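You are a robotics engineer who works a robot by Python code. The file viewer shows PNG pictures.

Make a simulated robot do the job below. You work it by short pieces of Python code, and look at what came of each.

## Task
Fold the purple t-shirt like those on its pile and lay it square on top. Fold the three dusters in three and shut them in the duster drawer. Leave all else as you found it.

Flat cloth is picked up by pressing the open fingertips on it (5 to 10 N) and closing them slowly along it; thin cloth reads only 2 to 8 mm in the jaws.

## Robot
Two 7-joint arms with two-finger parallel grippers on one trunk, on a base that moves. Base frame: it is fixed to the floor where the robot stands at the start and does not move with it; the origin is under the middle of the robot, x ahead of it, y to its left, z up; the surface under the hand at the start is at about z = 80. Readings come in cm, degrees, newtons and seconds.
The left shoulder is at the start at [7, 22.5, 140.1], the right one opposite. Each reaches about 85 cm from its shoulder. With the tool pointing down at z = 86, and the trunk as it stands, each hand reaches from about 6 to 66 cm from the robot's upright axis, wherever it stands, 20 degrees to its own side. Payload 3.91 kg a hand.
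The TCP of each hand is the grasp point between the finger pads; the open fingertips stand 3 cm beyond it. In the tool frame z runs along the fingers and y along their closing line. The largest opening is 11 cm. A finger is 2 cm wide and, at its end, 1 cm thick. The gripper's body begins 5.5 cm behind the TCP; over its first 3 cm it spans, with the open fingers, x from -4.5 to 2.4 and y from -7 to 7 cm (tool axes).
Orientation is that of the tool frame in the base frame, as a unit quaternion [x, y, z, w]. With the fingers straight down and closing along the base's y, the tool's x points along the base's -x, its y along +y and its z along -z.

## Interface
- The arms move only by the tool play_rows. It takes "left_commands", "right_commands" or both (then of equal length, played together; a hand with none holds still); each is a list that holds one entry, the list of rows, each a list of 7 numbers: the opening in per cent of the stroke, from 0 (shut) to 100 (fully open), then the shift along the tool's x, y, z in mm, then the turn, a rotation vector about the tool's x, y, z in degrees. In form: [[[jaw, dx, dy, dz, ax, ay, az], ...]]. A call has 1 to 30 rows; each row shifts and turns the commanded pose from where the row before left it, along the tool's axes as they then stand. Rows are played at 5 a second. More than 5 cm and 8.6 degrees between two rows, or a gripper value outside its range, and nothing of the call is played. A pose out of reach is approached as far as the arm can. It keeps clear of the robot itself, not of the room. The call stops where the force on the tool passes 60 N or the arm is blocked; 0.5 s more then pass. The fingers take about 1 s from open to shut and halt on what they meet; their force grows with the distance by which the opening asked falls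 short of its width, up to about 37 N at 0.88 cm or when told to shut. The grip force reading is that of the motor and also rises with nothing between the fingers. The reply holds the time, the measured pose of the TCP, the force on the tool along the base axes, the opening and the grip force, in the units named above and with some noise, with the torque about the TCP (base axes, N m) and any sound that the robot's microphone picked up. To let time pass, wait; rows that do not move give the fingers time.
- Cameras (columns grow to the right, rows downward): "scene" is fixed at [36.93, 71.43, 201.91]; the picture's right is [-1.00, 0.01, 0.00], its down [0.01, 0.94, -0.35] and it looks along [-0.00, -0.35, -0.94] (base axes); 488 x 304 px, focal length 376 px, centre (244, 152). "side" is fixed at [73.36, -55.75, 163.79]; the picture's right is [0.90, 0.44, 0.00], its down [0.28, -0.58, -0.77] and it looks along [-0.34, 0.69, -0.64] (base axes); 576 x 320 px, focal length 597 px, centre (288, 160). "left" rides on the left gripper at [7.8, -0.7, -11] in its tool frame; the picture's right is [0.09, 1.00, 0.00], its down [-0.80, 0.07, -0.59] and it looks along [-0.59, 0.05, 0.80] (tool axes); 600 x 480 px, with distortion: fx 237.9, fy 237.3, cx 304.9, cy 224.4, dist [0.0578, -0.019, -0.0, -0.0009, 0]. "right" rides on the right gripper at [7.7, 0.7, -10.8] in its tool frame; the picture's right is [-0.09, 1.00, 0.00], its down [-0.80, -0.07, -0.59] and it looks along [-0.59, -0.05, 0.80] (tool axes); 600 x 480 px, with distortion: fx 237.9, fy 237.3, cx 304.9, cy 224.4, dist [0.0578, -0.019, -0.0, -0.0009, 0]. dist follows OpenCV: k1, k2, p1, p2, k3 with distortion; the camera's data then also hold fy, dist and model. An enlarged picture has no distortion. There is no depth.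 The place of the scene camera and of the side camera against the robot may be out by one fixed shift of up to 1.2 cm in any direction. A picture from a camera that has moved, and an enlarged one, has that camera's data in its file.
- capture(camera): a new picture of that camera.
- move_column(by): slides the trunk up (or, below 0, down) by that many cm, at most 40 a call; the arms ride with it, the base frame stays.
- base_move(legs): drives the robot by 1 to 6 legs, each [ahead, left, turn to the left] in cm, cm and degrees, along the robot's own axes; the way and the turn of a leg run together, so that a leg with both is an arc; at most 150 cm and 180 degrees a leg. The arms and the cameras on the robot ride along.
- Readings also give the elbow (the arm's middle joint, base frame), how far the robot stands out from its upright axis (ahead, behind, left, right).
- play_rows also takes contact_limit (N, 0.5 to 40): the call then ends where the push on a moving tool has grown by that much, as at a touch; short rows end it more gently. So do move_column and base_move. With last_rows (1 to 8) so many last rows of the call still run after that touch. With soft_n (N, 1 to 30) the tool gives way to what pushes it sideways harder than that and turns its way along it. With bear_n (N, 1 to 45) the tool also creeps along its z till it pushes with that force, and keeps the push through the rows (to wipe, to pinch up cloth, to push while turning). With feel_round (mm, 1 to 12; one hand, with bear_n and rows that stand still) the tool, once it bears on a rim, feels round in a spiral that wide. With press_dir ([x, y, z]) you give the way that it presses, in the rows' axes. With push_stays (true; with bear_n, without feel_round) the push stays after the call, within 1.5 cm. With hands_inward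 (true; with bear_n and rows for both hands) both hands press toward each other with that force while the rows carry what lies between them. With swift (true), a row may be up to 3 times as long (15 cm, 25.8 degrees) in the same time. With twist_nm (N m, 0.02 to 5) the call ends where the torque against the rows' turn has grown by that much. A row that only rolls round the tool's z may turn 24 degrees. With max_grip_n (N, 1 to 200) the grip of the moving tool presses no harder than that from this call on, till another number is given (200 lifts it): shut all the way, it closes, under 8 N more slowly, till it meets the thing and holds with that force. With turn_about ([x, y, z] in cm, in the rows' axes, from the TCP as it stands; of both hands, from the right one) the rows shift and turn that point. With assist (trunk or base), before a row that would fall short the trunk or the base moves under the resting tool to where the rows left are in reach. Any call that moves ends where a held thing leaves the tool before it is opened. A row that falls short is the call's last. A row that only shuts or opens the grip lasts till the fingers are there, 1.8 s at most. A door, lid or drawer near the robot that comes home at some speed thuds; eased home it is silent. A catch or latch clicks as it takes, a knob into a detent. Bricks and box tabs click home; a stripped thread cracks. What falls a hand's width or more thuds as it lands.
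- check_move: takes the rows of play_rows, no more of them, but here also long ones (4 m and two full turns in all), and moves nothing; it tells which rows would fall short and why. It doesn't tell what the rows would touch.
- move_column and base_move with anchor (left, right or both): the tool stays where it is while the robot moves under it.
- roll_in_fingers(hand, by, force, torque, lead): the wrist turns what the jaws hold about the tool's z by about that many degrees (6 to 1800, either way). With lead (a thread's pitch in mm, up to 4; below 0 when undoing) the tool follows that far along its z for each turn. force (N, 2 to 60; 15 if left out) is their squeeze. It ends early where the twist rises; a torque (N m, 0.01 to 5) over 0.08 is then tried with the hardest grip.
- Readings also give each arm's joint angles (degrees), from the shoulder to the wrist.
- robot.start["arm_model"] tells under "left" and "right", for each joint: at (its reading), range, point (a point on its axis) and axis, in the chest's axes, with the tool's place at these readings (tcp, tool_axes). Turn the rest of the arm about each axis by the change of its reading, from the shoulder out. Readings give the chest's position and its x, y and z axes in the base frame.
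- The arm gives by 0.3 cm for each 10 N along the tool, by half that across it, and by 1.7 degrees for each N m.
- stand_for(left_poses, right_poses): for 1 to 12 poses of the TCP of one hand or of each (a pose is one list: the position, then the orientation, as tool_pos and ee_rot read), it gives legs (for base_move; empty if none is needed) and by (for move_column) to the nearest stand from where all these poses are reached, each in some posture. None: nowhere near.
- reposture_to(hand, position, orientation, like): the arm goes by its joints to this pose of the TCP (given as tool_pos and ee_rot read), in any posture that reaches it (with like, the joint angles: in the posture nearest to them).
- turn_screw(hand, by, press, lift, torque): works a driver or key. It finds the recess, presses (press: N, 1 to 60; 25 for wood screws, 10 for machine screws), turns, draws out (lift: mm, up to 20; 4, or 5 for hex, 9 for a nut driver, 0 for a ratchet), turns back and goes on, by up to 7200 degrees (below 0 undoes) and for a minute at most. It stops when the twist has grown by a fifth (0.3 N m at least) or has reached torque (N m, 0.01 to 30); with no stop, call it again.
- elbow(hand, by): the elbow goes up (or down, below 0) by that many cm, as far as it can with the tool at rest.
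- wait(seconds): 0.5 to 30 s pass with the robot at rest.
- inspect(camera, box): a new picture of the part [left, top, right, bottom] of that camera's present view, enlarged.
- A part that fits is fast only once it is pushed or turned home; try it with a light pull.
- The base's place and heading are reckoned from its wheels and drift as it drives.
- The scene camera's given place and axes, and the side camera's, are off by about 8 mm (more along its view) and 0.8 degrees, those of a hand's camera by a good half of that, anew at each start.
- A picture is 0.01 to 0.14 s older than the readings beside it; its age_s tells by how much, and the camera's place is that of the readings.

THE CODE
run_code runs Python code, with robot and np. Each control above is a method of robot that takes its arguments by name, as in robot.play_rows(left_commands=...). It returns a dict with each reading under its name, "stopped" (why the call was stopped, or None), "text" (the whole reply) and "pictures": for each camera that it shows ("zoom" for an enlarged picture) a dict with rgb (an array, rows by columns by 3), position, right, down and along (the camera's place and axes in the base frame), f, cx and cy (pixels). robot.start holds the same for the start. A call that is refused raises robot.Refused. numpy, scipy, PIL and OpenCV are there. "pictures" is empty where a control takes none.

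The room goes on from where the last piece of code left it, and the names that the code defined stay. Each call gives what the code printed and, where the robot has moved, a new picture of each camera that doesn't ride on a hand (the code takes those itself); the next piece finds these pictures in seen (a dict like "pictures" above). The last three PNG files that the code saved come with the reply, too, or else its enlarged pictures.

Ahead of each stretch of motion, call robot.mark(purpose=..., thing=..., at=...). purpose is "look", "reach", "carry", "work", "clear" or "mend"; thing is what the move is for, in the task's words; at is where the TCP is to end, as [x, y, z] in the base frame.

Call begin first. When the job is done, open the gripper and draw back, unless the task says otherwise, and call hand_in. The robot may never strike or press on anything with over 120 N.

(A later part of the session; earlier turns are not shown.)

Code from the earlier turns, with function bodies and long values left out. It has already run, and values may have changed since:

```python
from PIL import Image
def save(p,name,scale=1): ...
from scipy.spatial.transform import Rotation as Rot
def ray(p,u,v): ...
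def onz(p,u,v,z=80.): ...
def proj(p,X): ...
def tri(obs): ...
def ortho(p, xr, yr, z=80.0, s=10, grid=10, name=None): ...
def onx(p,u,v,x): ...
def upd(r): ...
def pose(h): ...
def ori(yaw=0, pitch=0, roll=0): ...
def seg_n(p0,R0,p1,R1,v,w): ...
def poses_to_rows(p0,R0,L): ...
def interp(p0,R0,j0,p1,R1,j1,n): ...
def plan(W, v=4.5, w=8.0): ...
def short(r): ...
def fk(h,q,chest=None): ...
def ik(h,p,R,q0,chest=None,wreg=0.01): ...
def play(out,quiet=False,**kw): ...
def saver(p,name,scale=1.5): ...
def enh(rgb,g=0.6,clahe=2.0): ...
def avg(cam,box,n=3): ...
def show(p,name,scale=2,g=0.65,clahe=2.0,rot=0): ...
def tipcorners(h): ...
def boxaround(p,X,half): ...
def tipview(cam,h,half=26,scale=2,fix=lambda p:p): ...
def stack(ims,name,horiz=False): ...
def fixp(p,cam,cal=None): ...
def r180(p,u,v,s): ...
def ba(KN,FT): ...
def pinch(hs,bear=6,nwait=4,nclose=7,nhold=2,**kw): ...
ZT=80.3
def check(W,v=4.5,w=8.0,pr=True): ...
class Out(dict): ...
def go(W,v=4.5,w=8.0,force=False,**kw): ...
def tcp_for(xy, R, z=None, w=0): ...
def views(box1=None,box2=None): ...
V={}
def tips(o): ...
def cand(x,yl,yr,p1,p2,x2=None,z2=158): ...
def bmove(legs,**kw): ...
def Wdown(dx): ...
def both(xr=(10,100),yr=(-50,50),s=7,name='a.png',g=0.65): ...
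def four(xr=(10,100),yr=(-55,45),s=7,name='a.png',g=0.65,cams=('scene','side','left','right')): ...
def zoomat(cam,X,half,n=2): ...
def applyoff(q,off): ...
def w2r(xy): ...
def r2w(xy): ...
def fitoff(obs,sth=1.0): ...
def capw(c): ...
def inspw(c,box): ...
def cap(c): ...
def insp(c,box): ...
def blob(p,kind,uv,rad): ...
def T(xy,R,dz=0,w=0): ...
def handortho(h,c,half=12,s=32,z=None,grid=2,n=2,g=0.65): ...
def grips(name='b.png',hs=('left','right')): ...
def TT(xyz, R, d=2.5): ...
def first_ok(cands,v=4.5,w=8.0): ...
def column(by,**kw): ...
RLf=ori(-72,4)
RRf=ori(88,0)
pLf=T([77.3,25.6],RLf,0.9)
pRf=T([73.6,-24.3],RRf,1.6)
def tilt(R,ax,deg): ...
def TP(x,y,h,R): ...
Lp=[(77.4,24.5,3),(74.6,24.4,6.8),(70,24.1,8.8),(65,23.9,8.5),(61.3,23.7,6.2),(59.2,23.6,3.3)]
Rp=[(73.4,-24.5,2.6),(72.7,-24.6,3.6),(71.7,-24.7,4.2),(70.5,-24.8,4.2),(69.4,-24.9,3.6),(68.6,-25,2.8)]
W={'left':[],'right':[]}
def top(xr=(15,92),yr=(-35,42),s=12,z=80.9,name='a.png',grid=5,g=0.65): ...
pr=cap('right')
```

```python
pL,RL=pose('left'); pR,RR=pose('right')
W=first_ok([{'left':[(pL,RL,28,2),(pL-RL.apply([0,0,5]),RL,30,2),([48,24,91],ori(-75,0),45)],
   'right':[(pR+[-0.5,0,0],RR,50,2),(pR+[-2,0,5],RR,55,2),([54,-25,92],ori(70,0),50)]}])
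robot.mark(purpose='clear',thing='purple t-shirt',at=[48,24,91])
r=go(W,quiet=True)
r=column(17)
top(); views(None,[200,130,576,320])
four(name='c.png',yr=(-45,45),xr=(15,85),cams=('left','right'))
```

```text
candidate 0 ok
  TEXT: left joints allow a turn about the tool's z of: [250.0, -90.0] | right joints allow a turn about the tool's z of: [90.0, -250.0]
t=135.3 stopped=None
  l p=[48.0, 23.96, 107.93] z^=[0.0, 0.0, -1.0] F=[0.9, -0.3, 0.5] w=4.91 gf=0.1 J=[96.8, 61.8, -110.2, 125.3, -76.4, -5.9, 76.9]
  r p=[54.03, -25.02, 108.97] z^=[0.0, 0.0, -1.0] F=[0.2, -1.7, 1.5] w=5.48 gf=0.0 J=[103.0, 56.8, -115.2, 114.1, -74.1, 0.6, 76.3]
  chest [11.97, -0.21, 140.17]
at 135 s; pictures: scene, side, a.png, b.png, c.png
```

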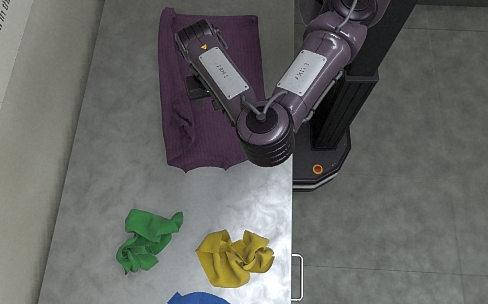

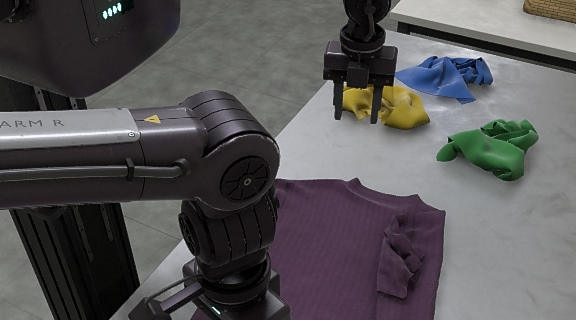

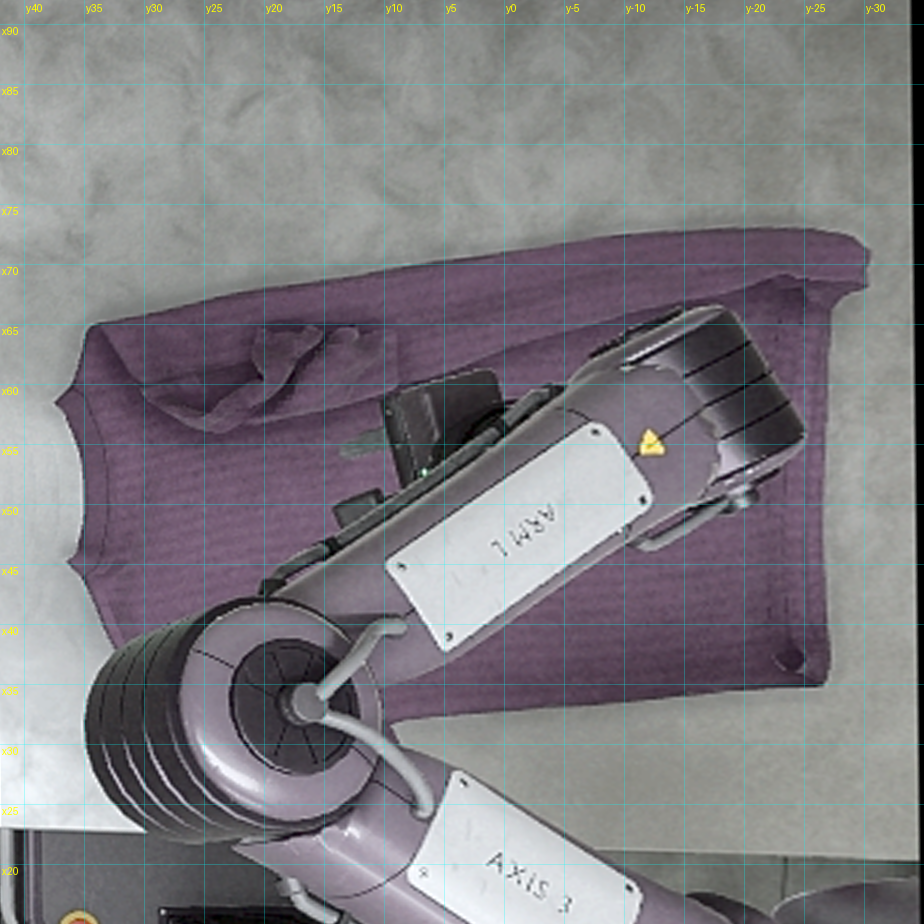

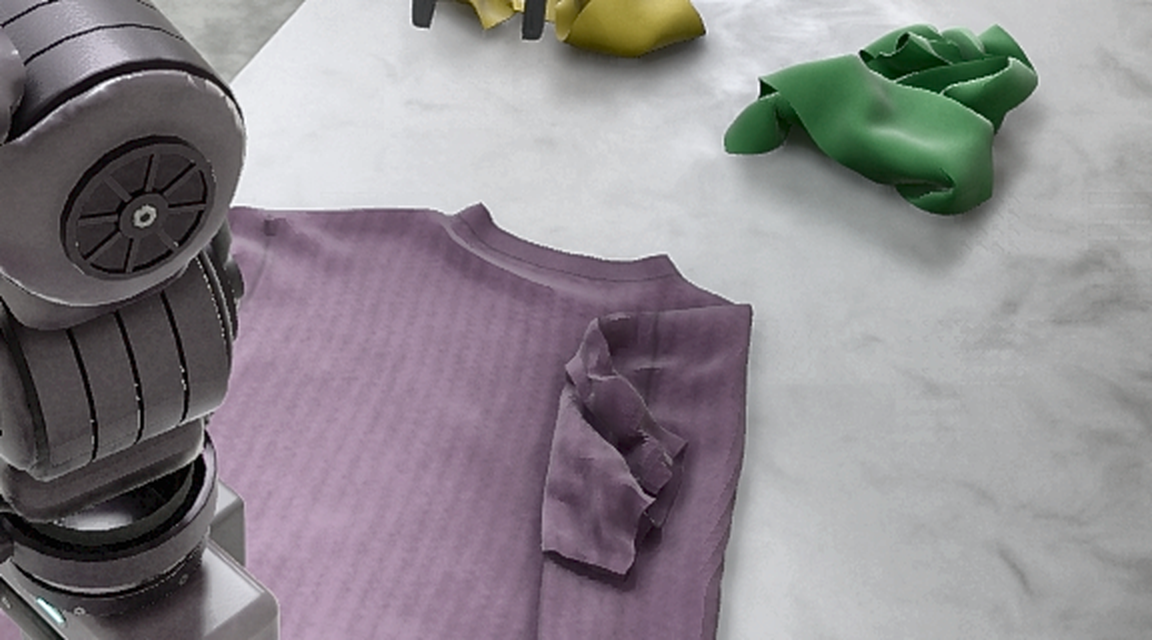

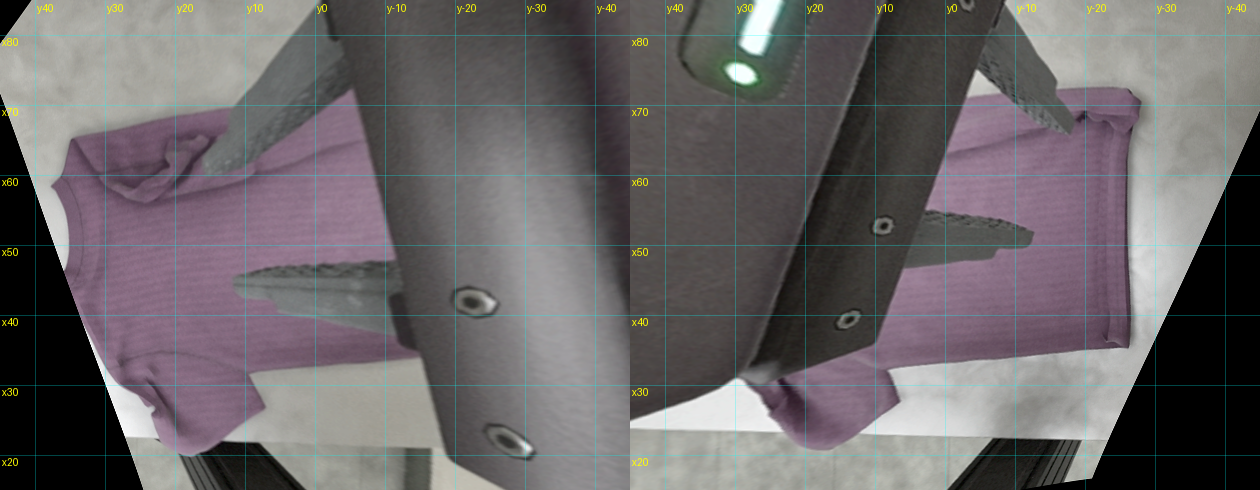

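```python
za=zoomat('right',[69,-23,81.5],42); zb=zoomat('scene',[69,-23,81.5],16); zc=zoomat('left',[27,20,81],70); zd=zoomat('side',[61,18,81.5],45)
stack([Image.fromarray(enh(za['rgb'])).rotate(180),Image.fromarray(enh(zb['rgb'])).resize((770,480))],'a.png',True)
show(zd,'b.png',1.6)
handortho('left',(28,19),13,30,z=80.8).save('c.png')
```

```text
at 135 s; pictures: a.png, b.png, c.png
```

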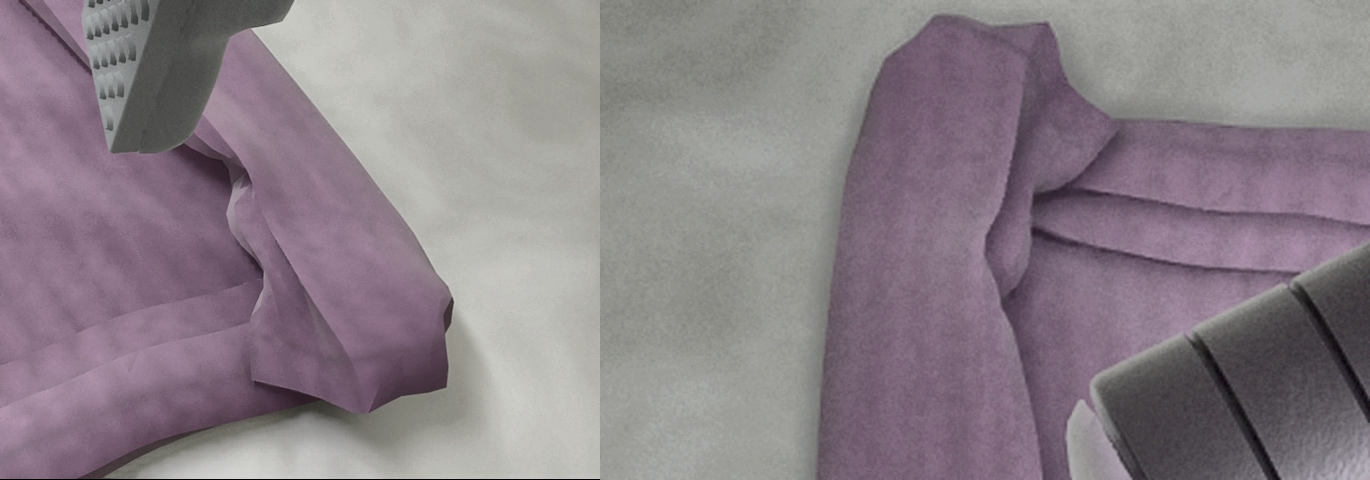

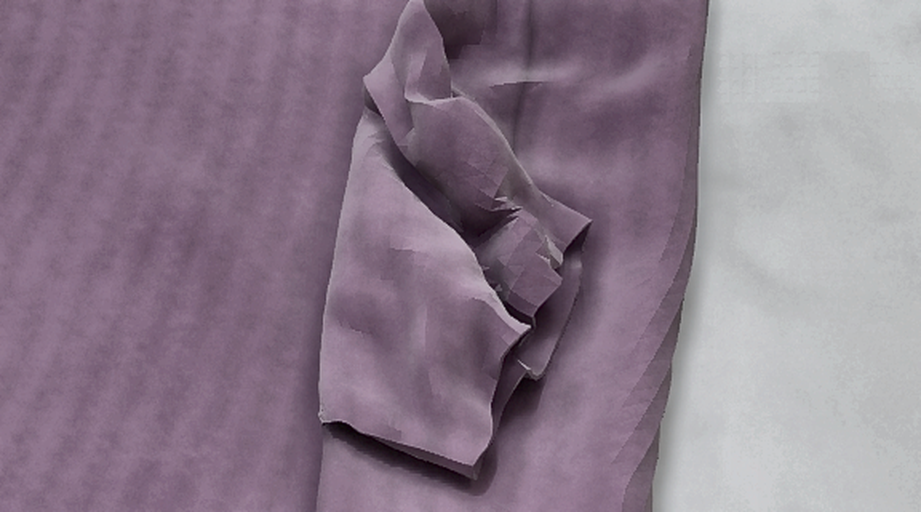

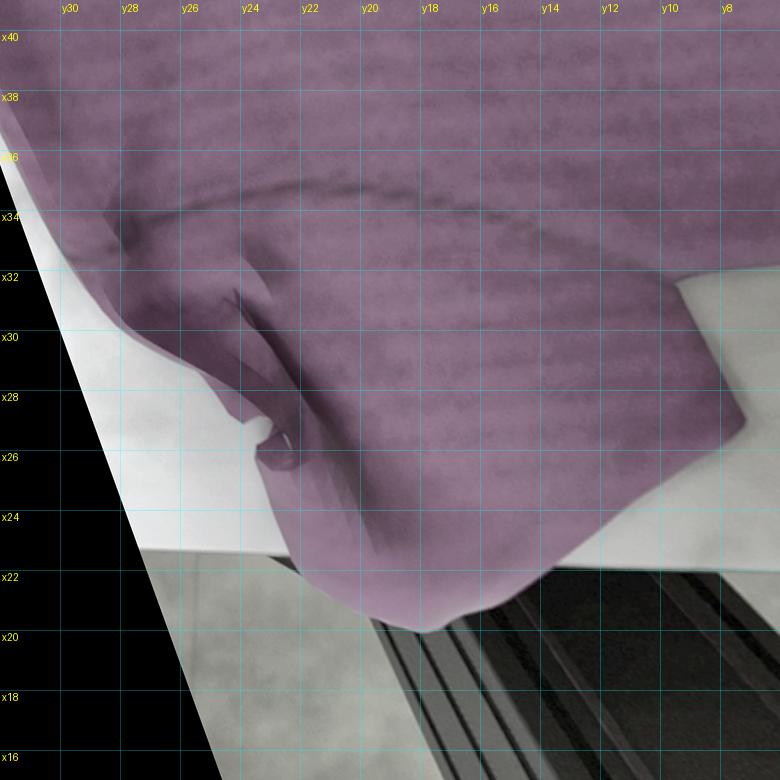

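```python
zl_hi=V['leftz']
Rl,Rr=ori(-25,12),ori(5,22)
W=first_ok([{'left':[([25,19,93],Rl,45)],'right':[([33,-24,91],Rr,40)]},
            {'left':[([36,22,97],ori(-50,5),45),([25,19,93],Rl,45)],'right':[([43,-25,97],ori(40,10),40),([33,-24,91],Rr,40)]}])
robot.mark(purpose='reach',thing='purple t-shirt (near sleeve and near hem corner)',at=[25,19,93])
r=go(W)
zl_lo=zoomat('left',[24,18,81.5],105); show(zl_lo,'a.png',1.4,rot=180)
zsd=zoomat('side',[26,18,81.5],40); zsd2=zoomat('side',[61,18,81.5],45); zsc2=zoomat('scene',[61,18,81.5],24)
stack([Image.fromarray(enh(z['rgb'])).resize((int(z['rgb'].shape[1]*1.6),int(z['rgb'].shape[0]*1.6)),Image.LANCZOS) for z in(zsd,zsc2)],'b.png')
handortho('right',(38,-23),8,36,z=80.6).save('c.png')
```

```text
candidate 0 ok
t=137.7 stopped=None
  l p=[24.96, 19.05, 93.14] z^=[0.19, -0.08, -0.98] F=[1.2, 0.3, 2.4] w=4.91 gf=0.2 J=[36.4, 73.0, -125.5, 136.4, 17.0, -55.9, 59.8]
  r p=[33.01, -24.01, 91.11] z^=[0.37, 0.03, -0.93] F=[-0.9, -0.8, 0.9] w=4.38 gf=0.0 J=[40.0, 75.3, -123.6, 129.0, 22.5, -49.4, 76.4]
  TEXT: left joints allow a turn about the tool's z of: [240.0, -120.0] | right joints allow a turn about the tool's z of: [100.0, -250.0]
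at 138 s; pictures: scene, side, a.png, b.png, c.png
```

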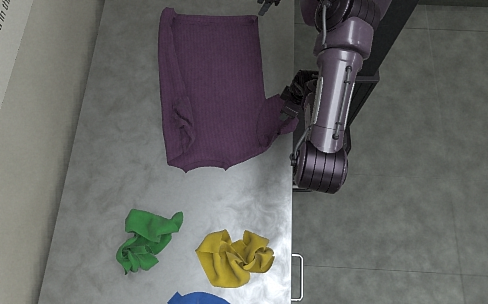

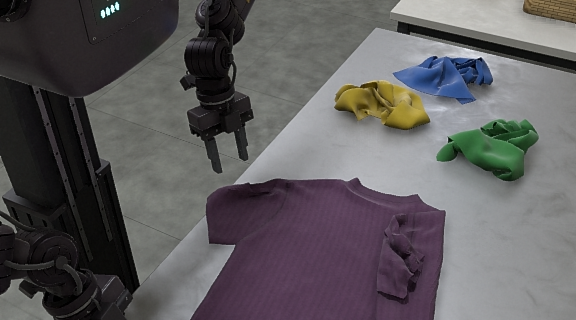

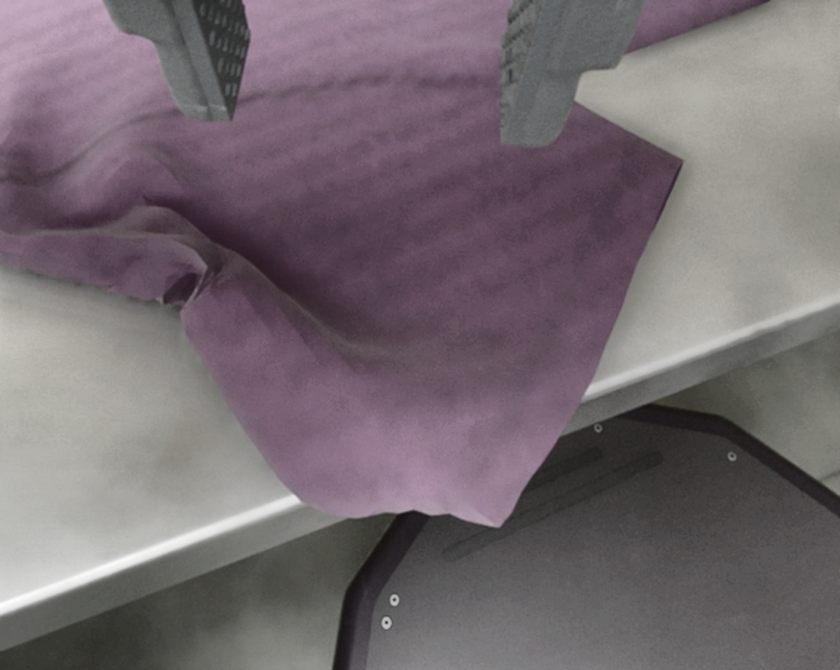

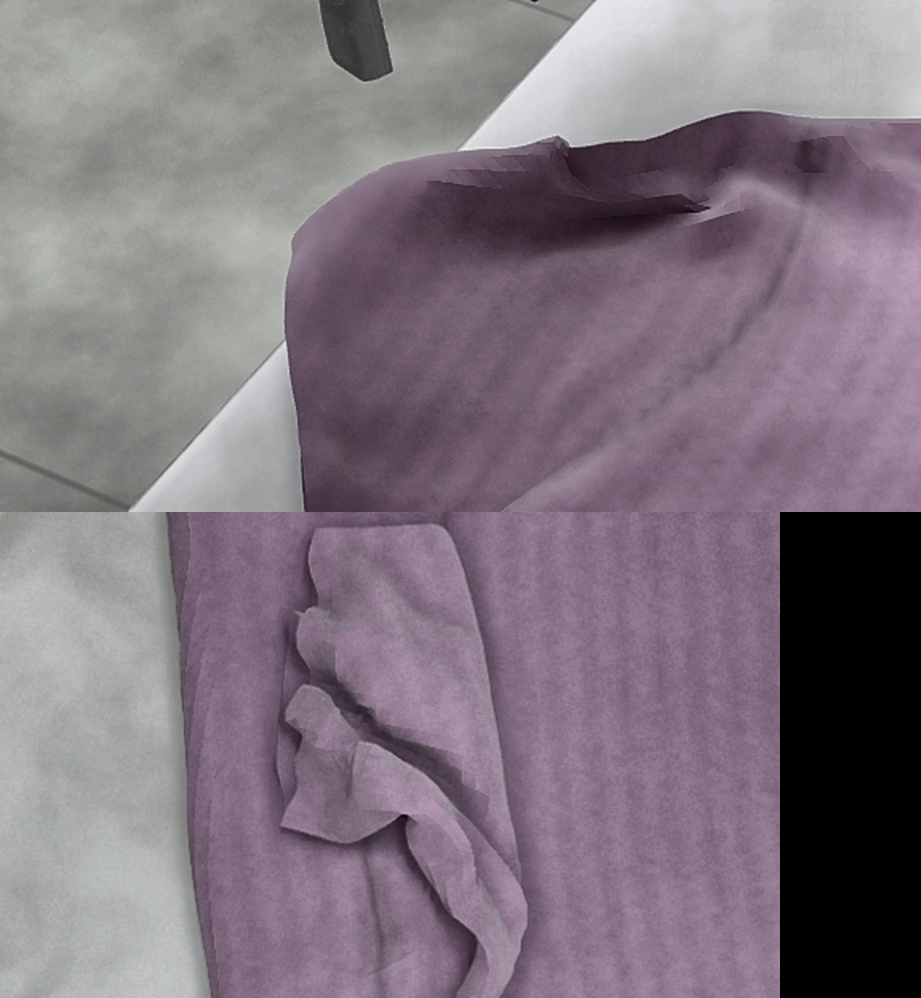

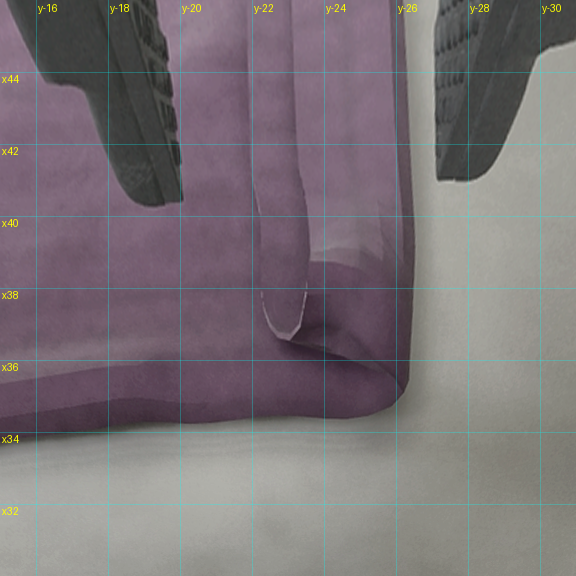

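```python
X,res=tri([(zl_lo,*r180(zl_lo,500,527,1.4)),(zsd,292/1.6,243/1.6)]); print('cuff corner',X.round(1),np.round(res,2))
print('table edge',onz(zl_lo,*r180(zl_lo,300,497,1.4),ZT).round(1),onz(zl_lo,*r180(zl_lo,590,392,1.4),ZT).round(1))
Rl,Rr=ori(0,18),ori(5,18)
pl0=T([23.4,17.3],Rl,0.8); pr0=T([35.2,-22.7],Rr,0.8)
W=first_ok([{'left':[(pl0+[0,0,3.5],Rl,38),(pl0,Rl,38,2)],'right':[(pr0+[0,0,3],Rr,35),(pr0,Rr,35,2)]}])
robot.mark(purpose='reach',thing='purple t-shirt (near sleeve and near hem corner)',at=pl0.tolist())
r=go(W,quiet=True)
grips('a.png')
robot.mark(purpose='work',thing='purple t-shirt (pinch the near side)',at=pl0.tolist())
s18=[float(np.sin(np.radians(18))),0,float(np.cos(np.radians(18)))]
r=pinch(['left','right'],bear=7,nwait=4,nclose=5,nhold=1,press_dir=s18,max_grip_n=12)
grips()
```

```text
cuff corner [19.9 17.6 79.8] [0.02 0.02]
table edge [22.  22.  80.3] [21.7 14.  80.3]
candidate 0 ok
  TEXT: left joints allow a turn about the tool's z of: [260.0, -170.0] | right joints allow a turn about the tool's z of: [90.0, -280.0]
t=152.8 stopped=None
  l p=[23.33, 17.22, 83.4] z^=[0.31, -0.01, -0.95] F=[3.2, 0.2, 5.7] w=0.33 gf=13.3 J=[14.7, 52.4, -117.3, 112.8, 46.4, -55.1, 66.5]
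  r p=[35.19, -22.63, 83.41] z^=[0.31, 0.03, -0.95] F=[-0.5, -1.5, 7.5] w=0.0 gf=0.5 J=[37.2, 62.0, -116.1, 112.8, 7.0, -47.7, 92.4]
  TEXT: left joints allow a turn about the tool's z of: [260.0, -180.0] | right joints allow a turn about the tool's z of: [90.0, -280.0]
at 153 s; pictures: scene, side, a.png, b.png
```

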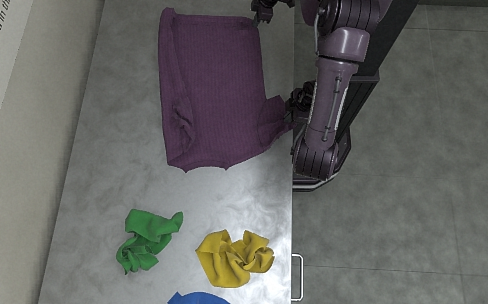

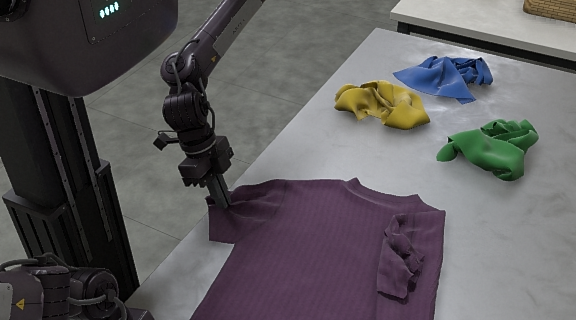

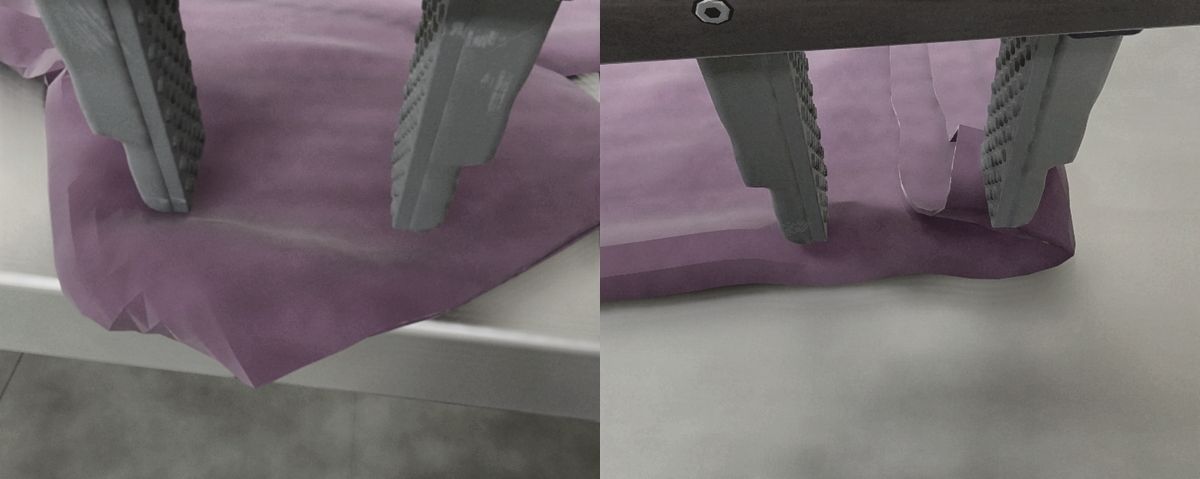

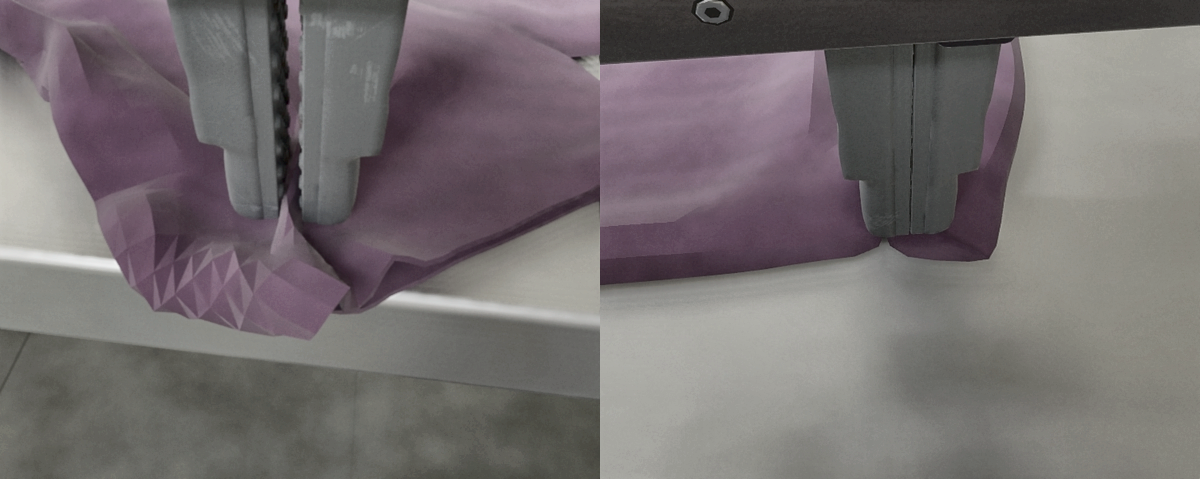

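```python
pR,RR=pose('right'); Rr=ori(8,0); pr0=T([37.2,-21.2],Rr,1.0)
robot.mark(purpose='mend',thing='purple t-shirt (near hem corner, missed pinch)',at=pr0.tolist())
r=go({'right':[(pR+[0,0,1.8],RR,0,1),(pr0+[0,0,1.2],Rr,47,3),(pr0,Rr,47,1)]},quiet=True)
handortho('right',(38,-22),7,40,z=80.6).save('a.png')
```

```text
TEXT: right joints allow a turn about the tool's z of: [60.0, -310.0]
at 155 s; pictures: scene, side, a.png
```

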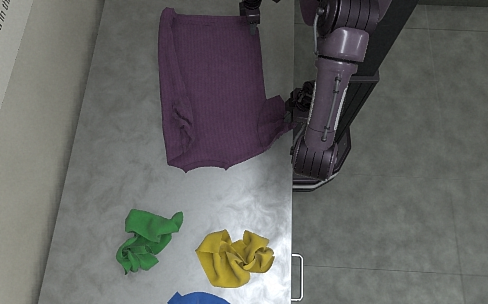

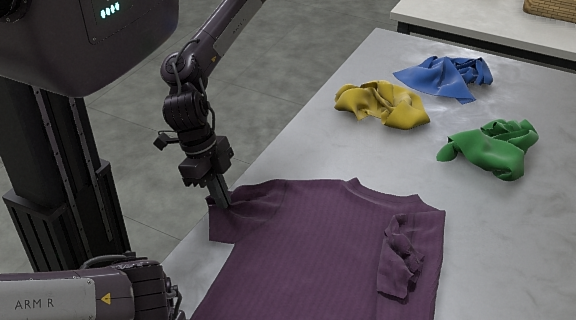

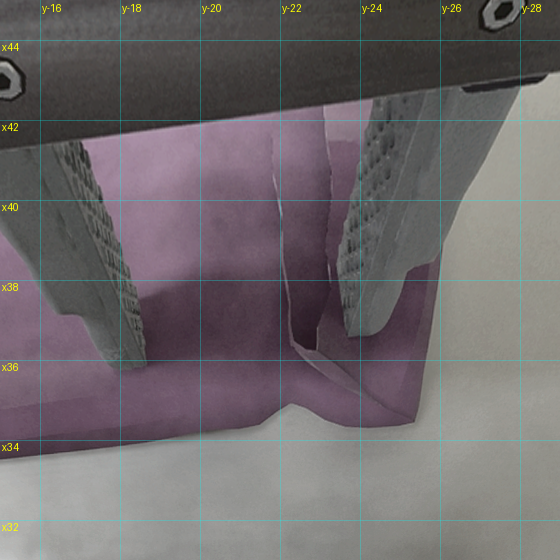

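```python
r=pinch(['right'],bear=7,nwait=4,nclose=6,nhold=1)
grips()
```

```text
t=160.2 stopped=stopped in row 9 (right hand): the held thing left the tool; the commanded pose is now the measured one
  l p=[23.38, 17.21, 83.42] z^=[0.31, -0.01, -0.95] F=[1.7, 0.6, 3.7] w=0.33 gf=13.2 J=[14.7, 52.3, -117.3, 112.9, 46.7, -55.2, 66.2]
  r p=[37.28, -21.1, 83.56] z^=[0.0, -0.0, -1.0] F=[-0.3, 0.7, 2.5] w=0.79 gf=3.4 J=[41.0, 54.5, -99.1, 106.4, -44.4, -38.6, 119.9]
  TEXT: right joints allow a turn about the tool's z of: [60.0, -310.0] | stopped in row 9 (right hand): the held thing left the tool; the commanded pose is now the measured one
at 160 s; pictures: scene, side, b.png
```

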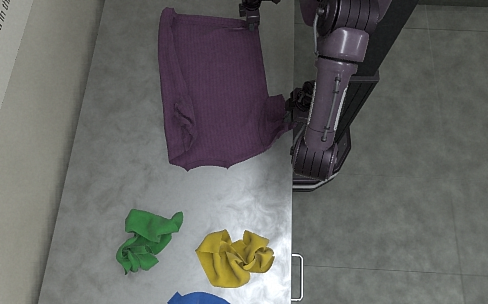

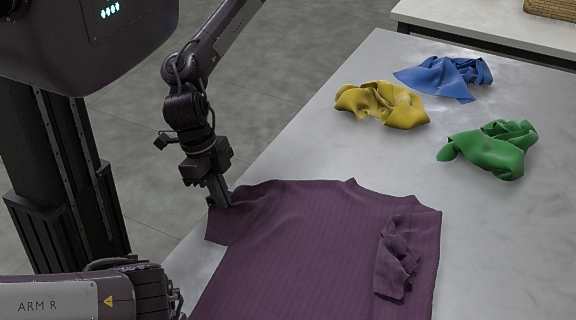

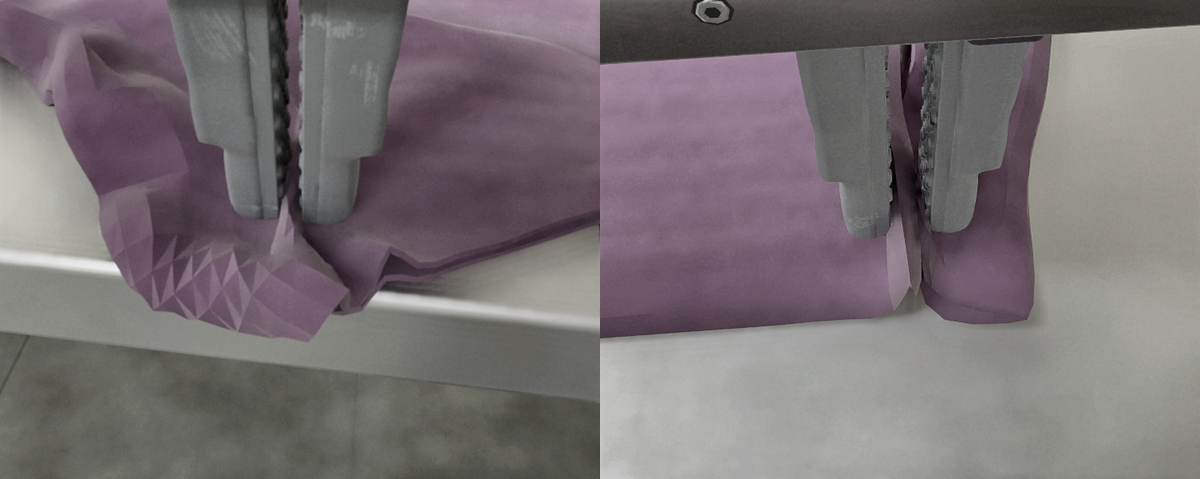

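```python
r=pinch(['right'],bear=None,nwait=0,nclose=1,nhold=1)
top()
grips()
```

```text
t=161.5 stopped=None
  l p=[23.36, 17.21, 83.42] z^=[0.31, -0.01, -0.95] F=[2.0, 0.7, 3.9] w=0.33 gf=13.8 J=[14.7, 52.3, -117.4, 112.9, 46.7, -55.2, 66.2]
  r p=[37.26, -21.08, 83.53] z^=[0.0, -0.0, -1.0] F=[0.7, -0.1, 3.1] w=0.64 gf=13.5 J=[40.9, 54.4, -99.1, 106.3, -44.4, -38.6, 120.0]
  TEXT: right joints allow a turn about the tool's z of: [60.0, -310.0]
at 162 s; pictures: scene, side, a.png, b.png
```

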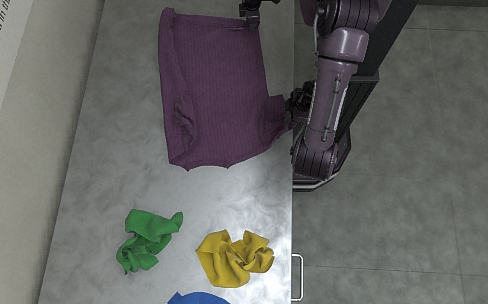

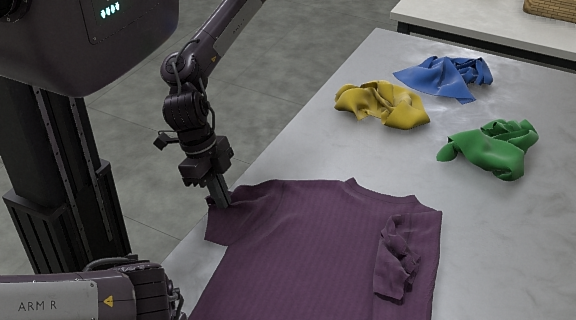

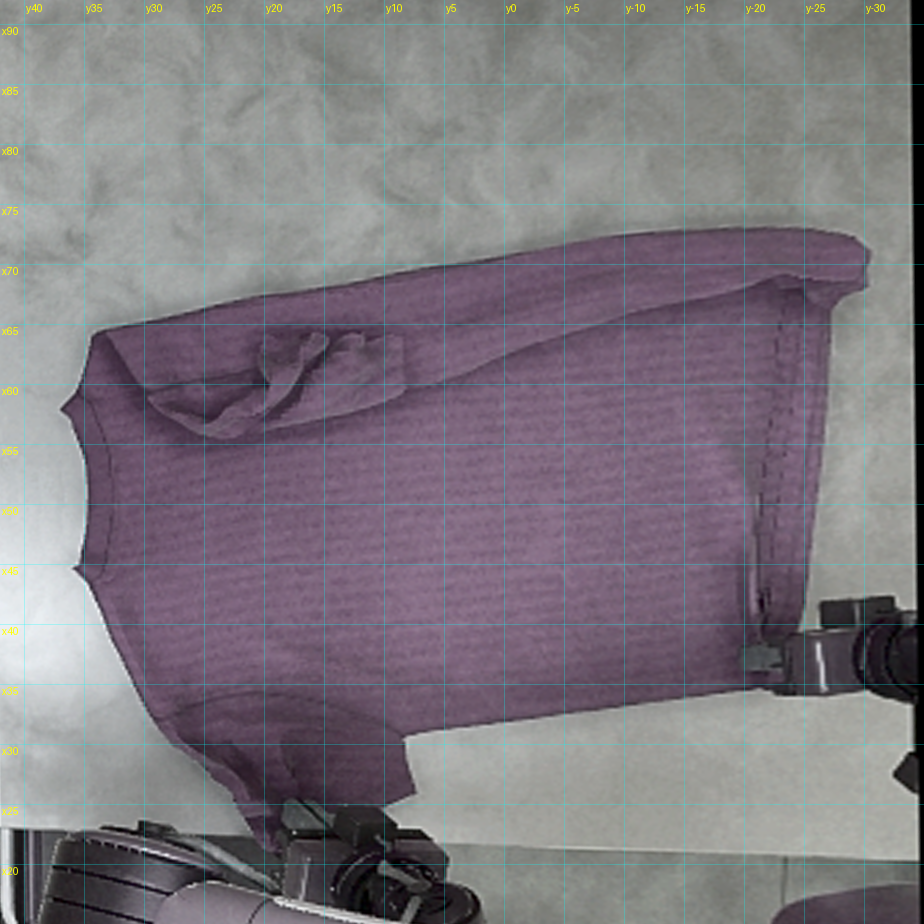

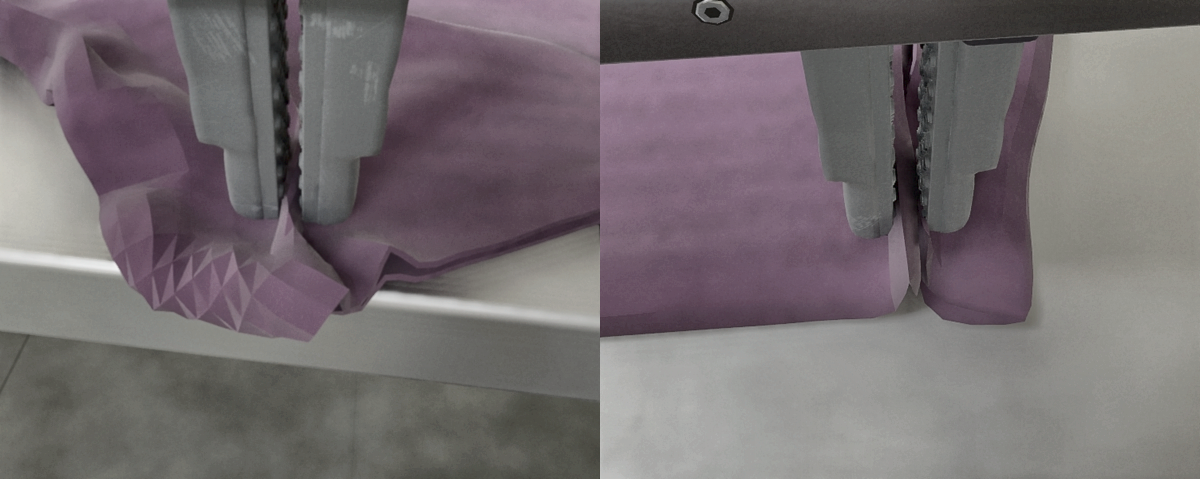

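```python
def arc(p0,p1,hpk,h1,n=7,h0=0.0):
    p0=np.array(p0,float);p1=np.array(p1,float); out=[]
    for k in range(1,n+1):
        th=np.pi*k/n*0.93; f=(1-np.cos(th))/(1-np.cos(np.pi*0.93)); xy=p0+(p1-p0)*f
        h=hpk*np.sin(th)+h0*(1-f)+(h1-hpk*np.sin(np.pi*0.93))*f**2
        out.append((xy[0],xy[1],h))
    return out
Lp=arc((24.3,17.2),(53.3,21.2),12.6,2.6,8); Rp=arc((37.3,-21.1),(51.6,-21),6.2,2.2,8)
print(np.round(Lp,1),np.round(Rp,1))
W={'left':[],'right':[]}
for i in range(8):
    f=(i+1)/8; Ra=ori(5*f,18-28*f); Rb=ori(8,-22*f)
    W['left'].append((TP(*Lp[i],Ra),Ra,0,2)); W['right'].append((TP(*Rp[i],Rb),Rb,0,2))
check(W)
```

```text
[[25.3 17.3  4.5]
 [28.  17.7  8.4]
 [32.3 18.3 11.2]
 [37.4 19.  12.5]
 [42.7 19.7 12.1]
 [47.5 20.4 10.2]
 [51.2 20.9  6.8]
 [53.3 21.2  2.6]] [[ 37.8 -21.1   2.2]
 [ 39.1 -21.1   4.2]
 [ 41.2 -21.1   5.6]
 [ 43.7 -21.1   6.3]
 [ 46.4 -21.    6.3]
 [ 48.7 -21.    5.6]
 [ 50.6 -21.    4.2]
 [ 51.6 -21.    2.2]]
CHECK: every row is in reach
at 162 s; pictures: scene, side
```

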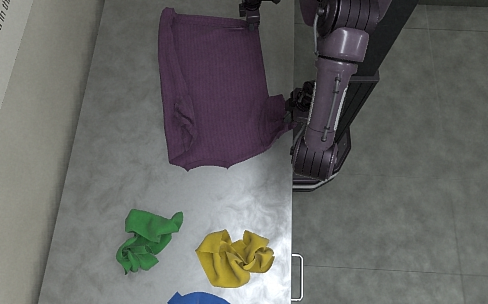

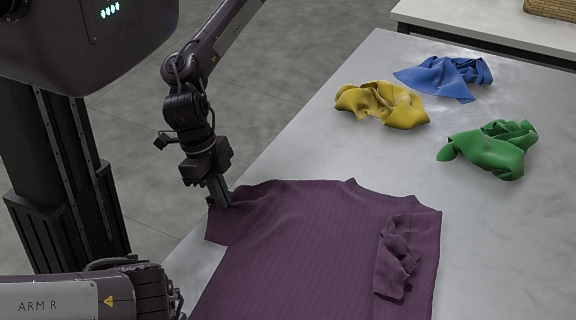

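```python
robot.mark(purpose='work',thing='purple t-shirt (fold the near side in)',at=W['left'][-1][0].tolist())
r=go(W)
top(); views(None,[200,130,576,320]); 
stack([Image.fromarray(enh(cap(h)['rgb'])).rotate(180) for h in('left','right')],'c.png',True)
```

```text
t=165.3 stopped=None
  l p=[53.88, 21.22, 85.83] z^=[-0.17, -0.02, -0.99] F=[0.7, -1.6, 2.0] w=0.33 gf=13.5 J=[51.4, 35.6, -83.8, 71.7, -71.1, -17.9, 125.9]
  r p=[52.89, -20.86, 85.22] z^=[-0.37, -0.05, -0.93] F=[-2.1, 0.6, -0.2] w=0.64 gf=13.4 J=[61.3, 25.0, -102.7, 58.7, -74.5, 0.3, 117.9]
  TEXT: left joints allow a turn about the tool's z of: [330.0, -50.0] | right joints allow a turn about the tool's z of: [60.0, -310.0]
at 166 s; pictures: scene, side, a.png, b.png, c.png
```

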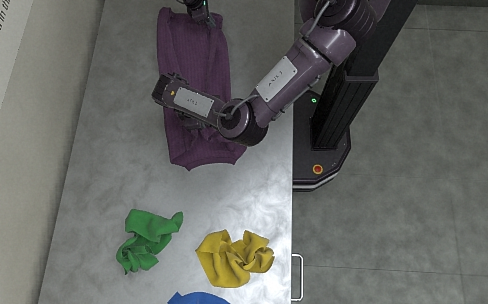

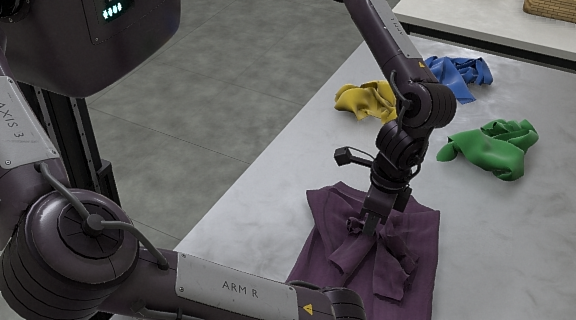

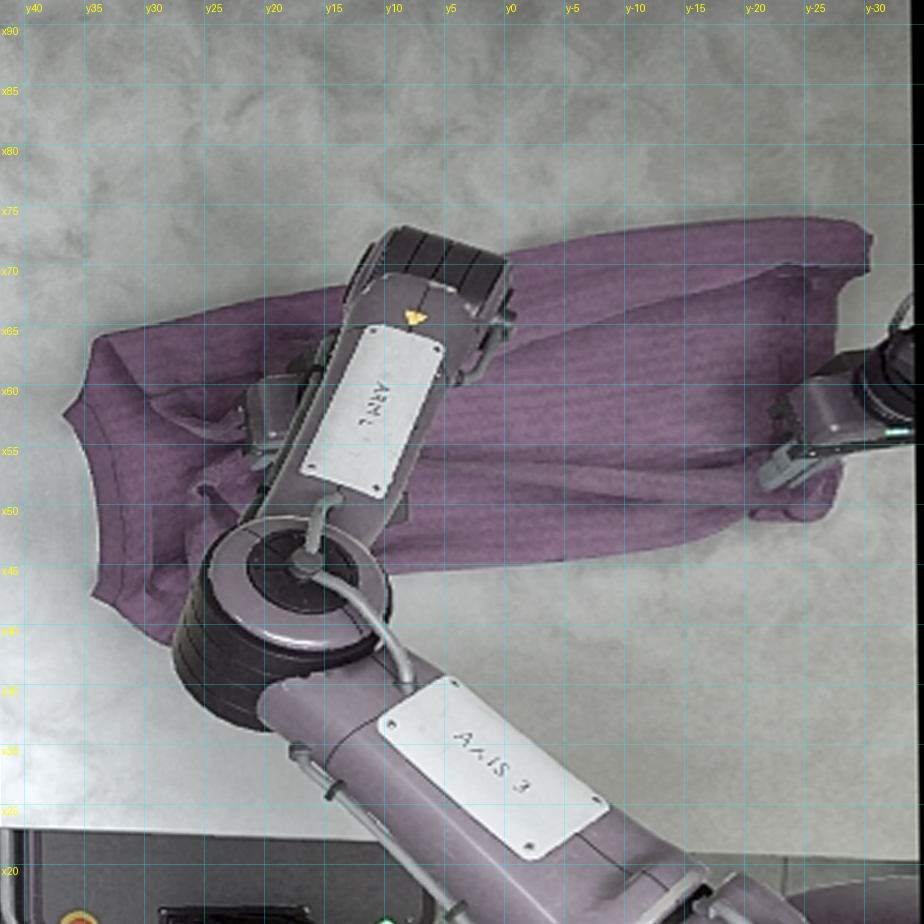

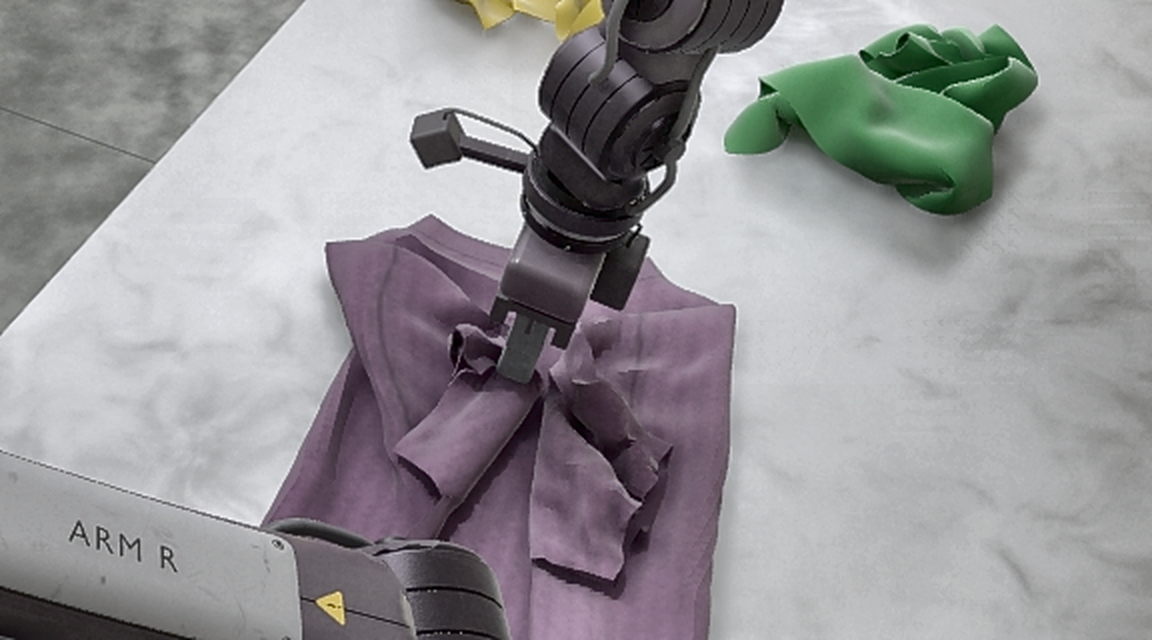

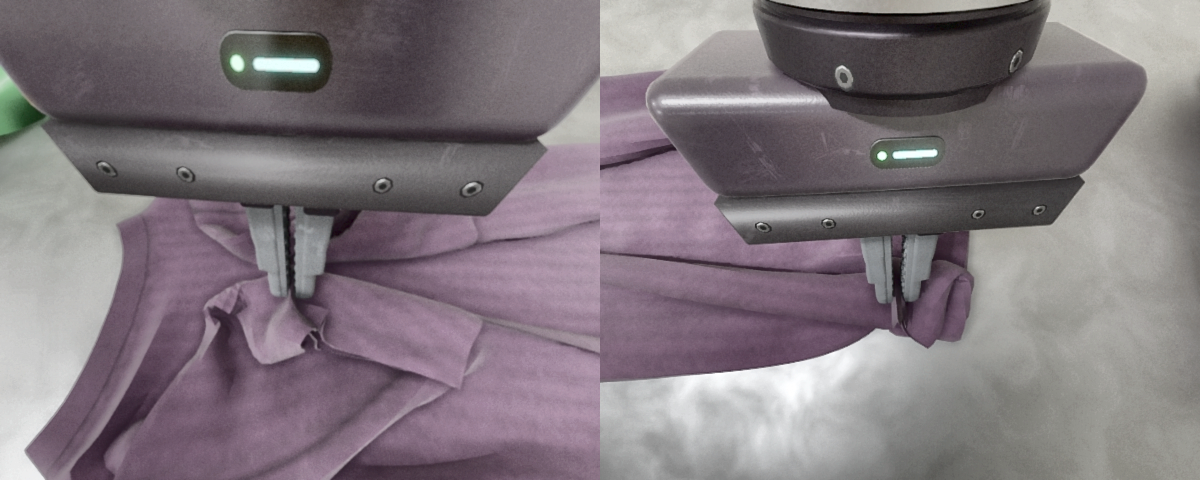

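```python
pL,RL=pose('left'); pR,RR=pose('right')
pL2=pL+[-1.0,1.5,0]; pR2=pR+[-0.3,0,0]
W=first_ok([{'left':[(pL2,RL,0,2),(pL2,RL,40,2),(pL2+[1,0,5],RL,45,2),([42,36,97],ori(-20,0),50)],
   'right':[(pR2,RR,0,2),(pR2,RR,45,2),(pR2+[2,0,5],RR,50,2),([50,-22,103],ori(35,5),50)]}])
robot.mark(purpose='clear',thing='purple t-shirt',at=[42,36,97])
r=go(W)
top(); views(None,[200,130,576,320]); 
four(name='c.png',yr=(-40,45),xr=(25,85),s=8,cams=('side','right'))
```

```text
candidate 0 ok
t=173.8 stopped=None
  l p=[41.8, 36.01, 97.09] z^=[-0.0, 0.0, -1.0] F=[1.1, 0.6, 1.4] w=5.54 gf=0.2 J=[56.9, 83.9, -91.8, 117.8, -60.0, -18.6, 98.5]
  r p=[49.67, -22.1, 103.12] z^=[0.07, 0.05, -1.0] F=[0.2, -1.2, -0.6] w=5.48 gf=0.0 J=[90.7, 59.6, -114.4, 121.0, -64.4, -13.9, 113.5]
  TEXT: left joints allow a turn about the tool's z of: [270.0, -70.0] | right joints allow a turn about the tool's z of: [60.0, -290.0]
at 174 s; pictures: scene, side, a.png, b.png, c.png
```

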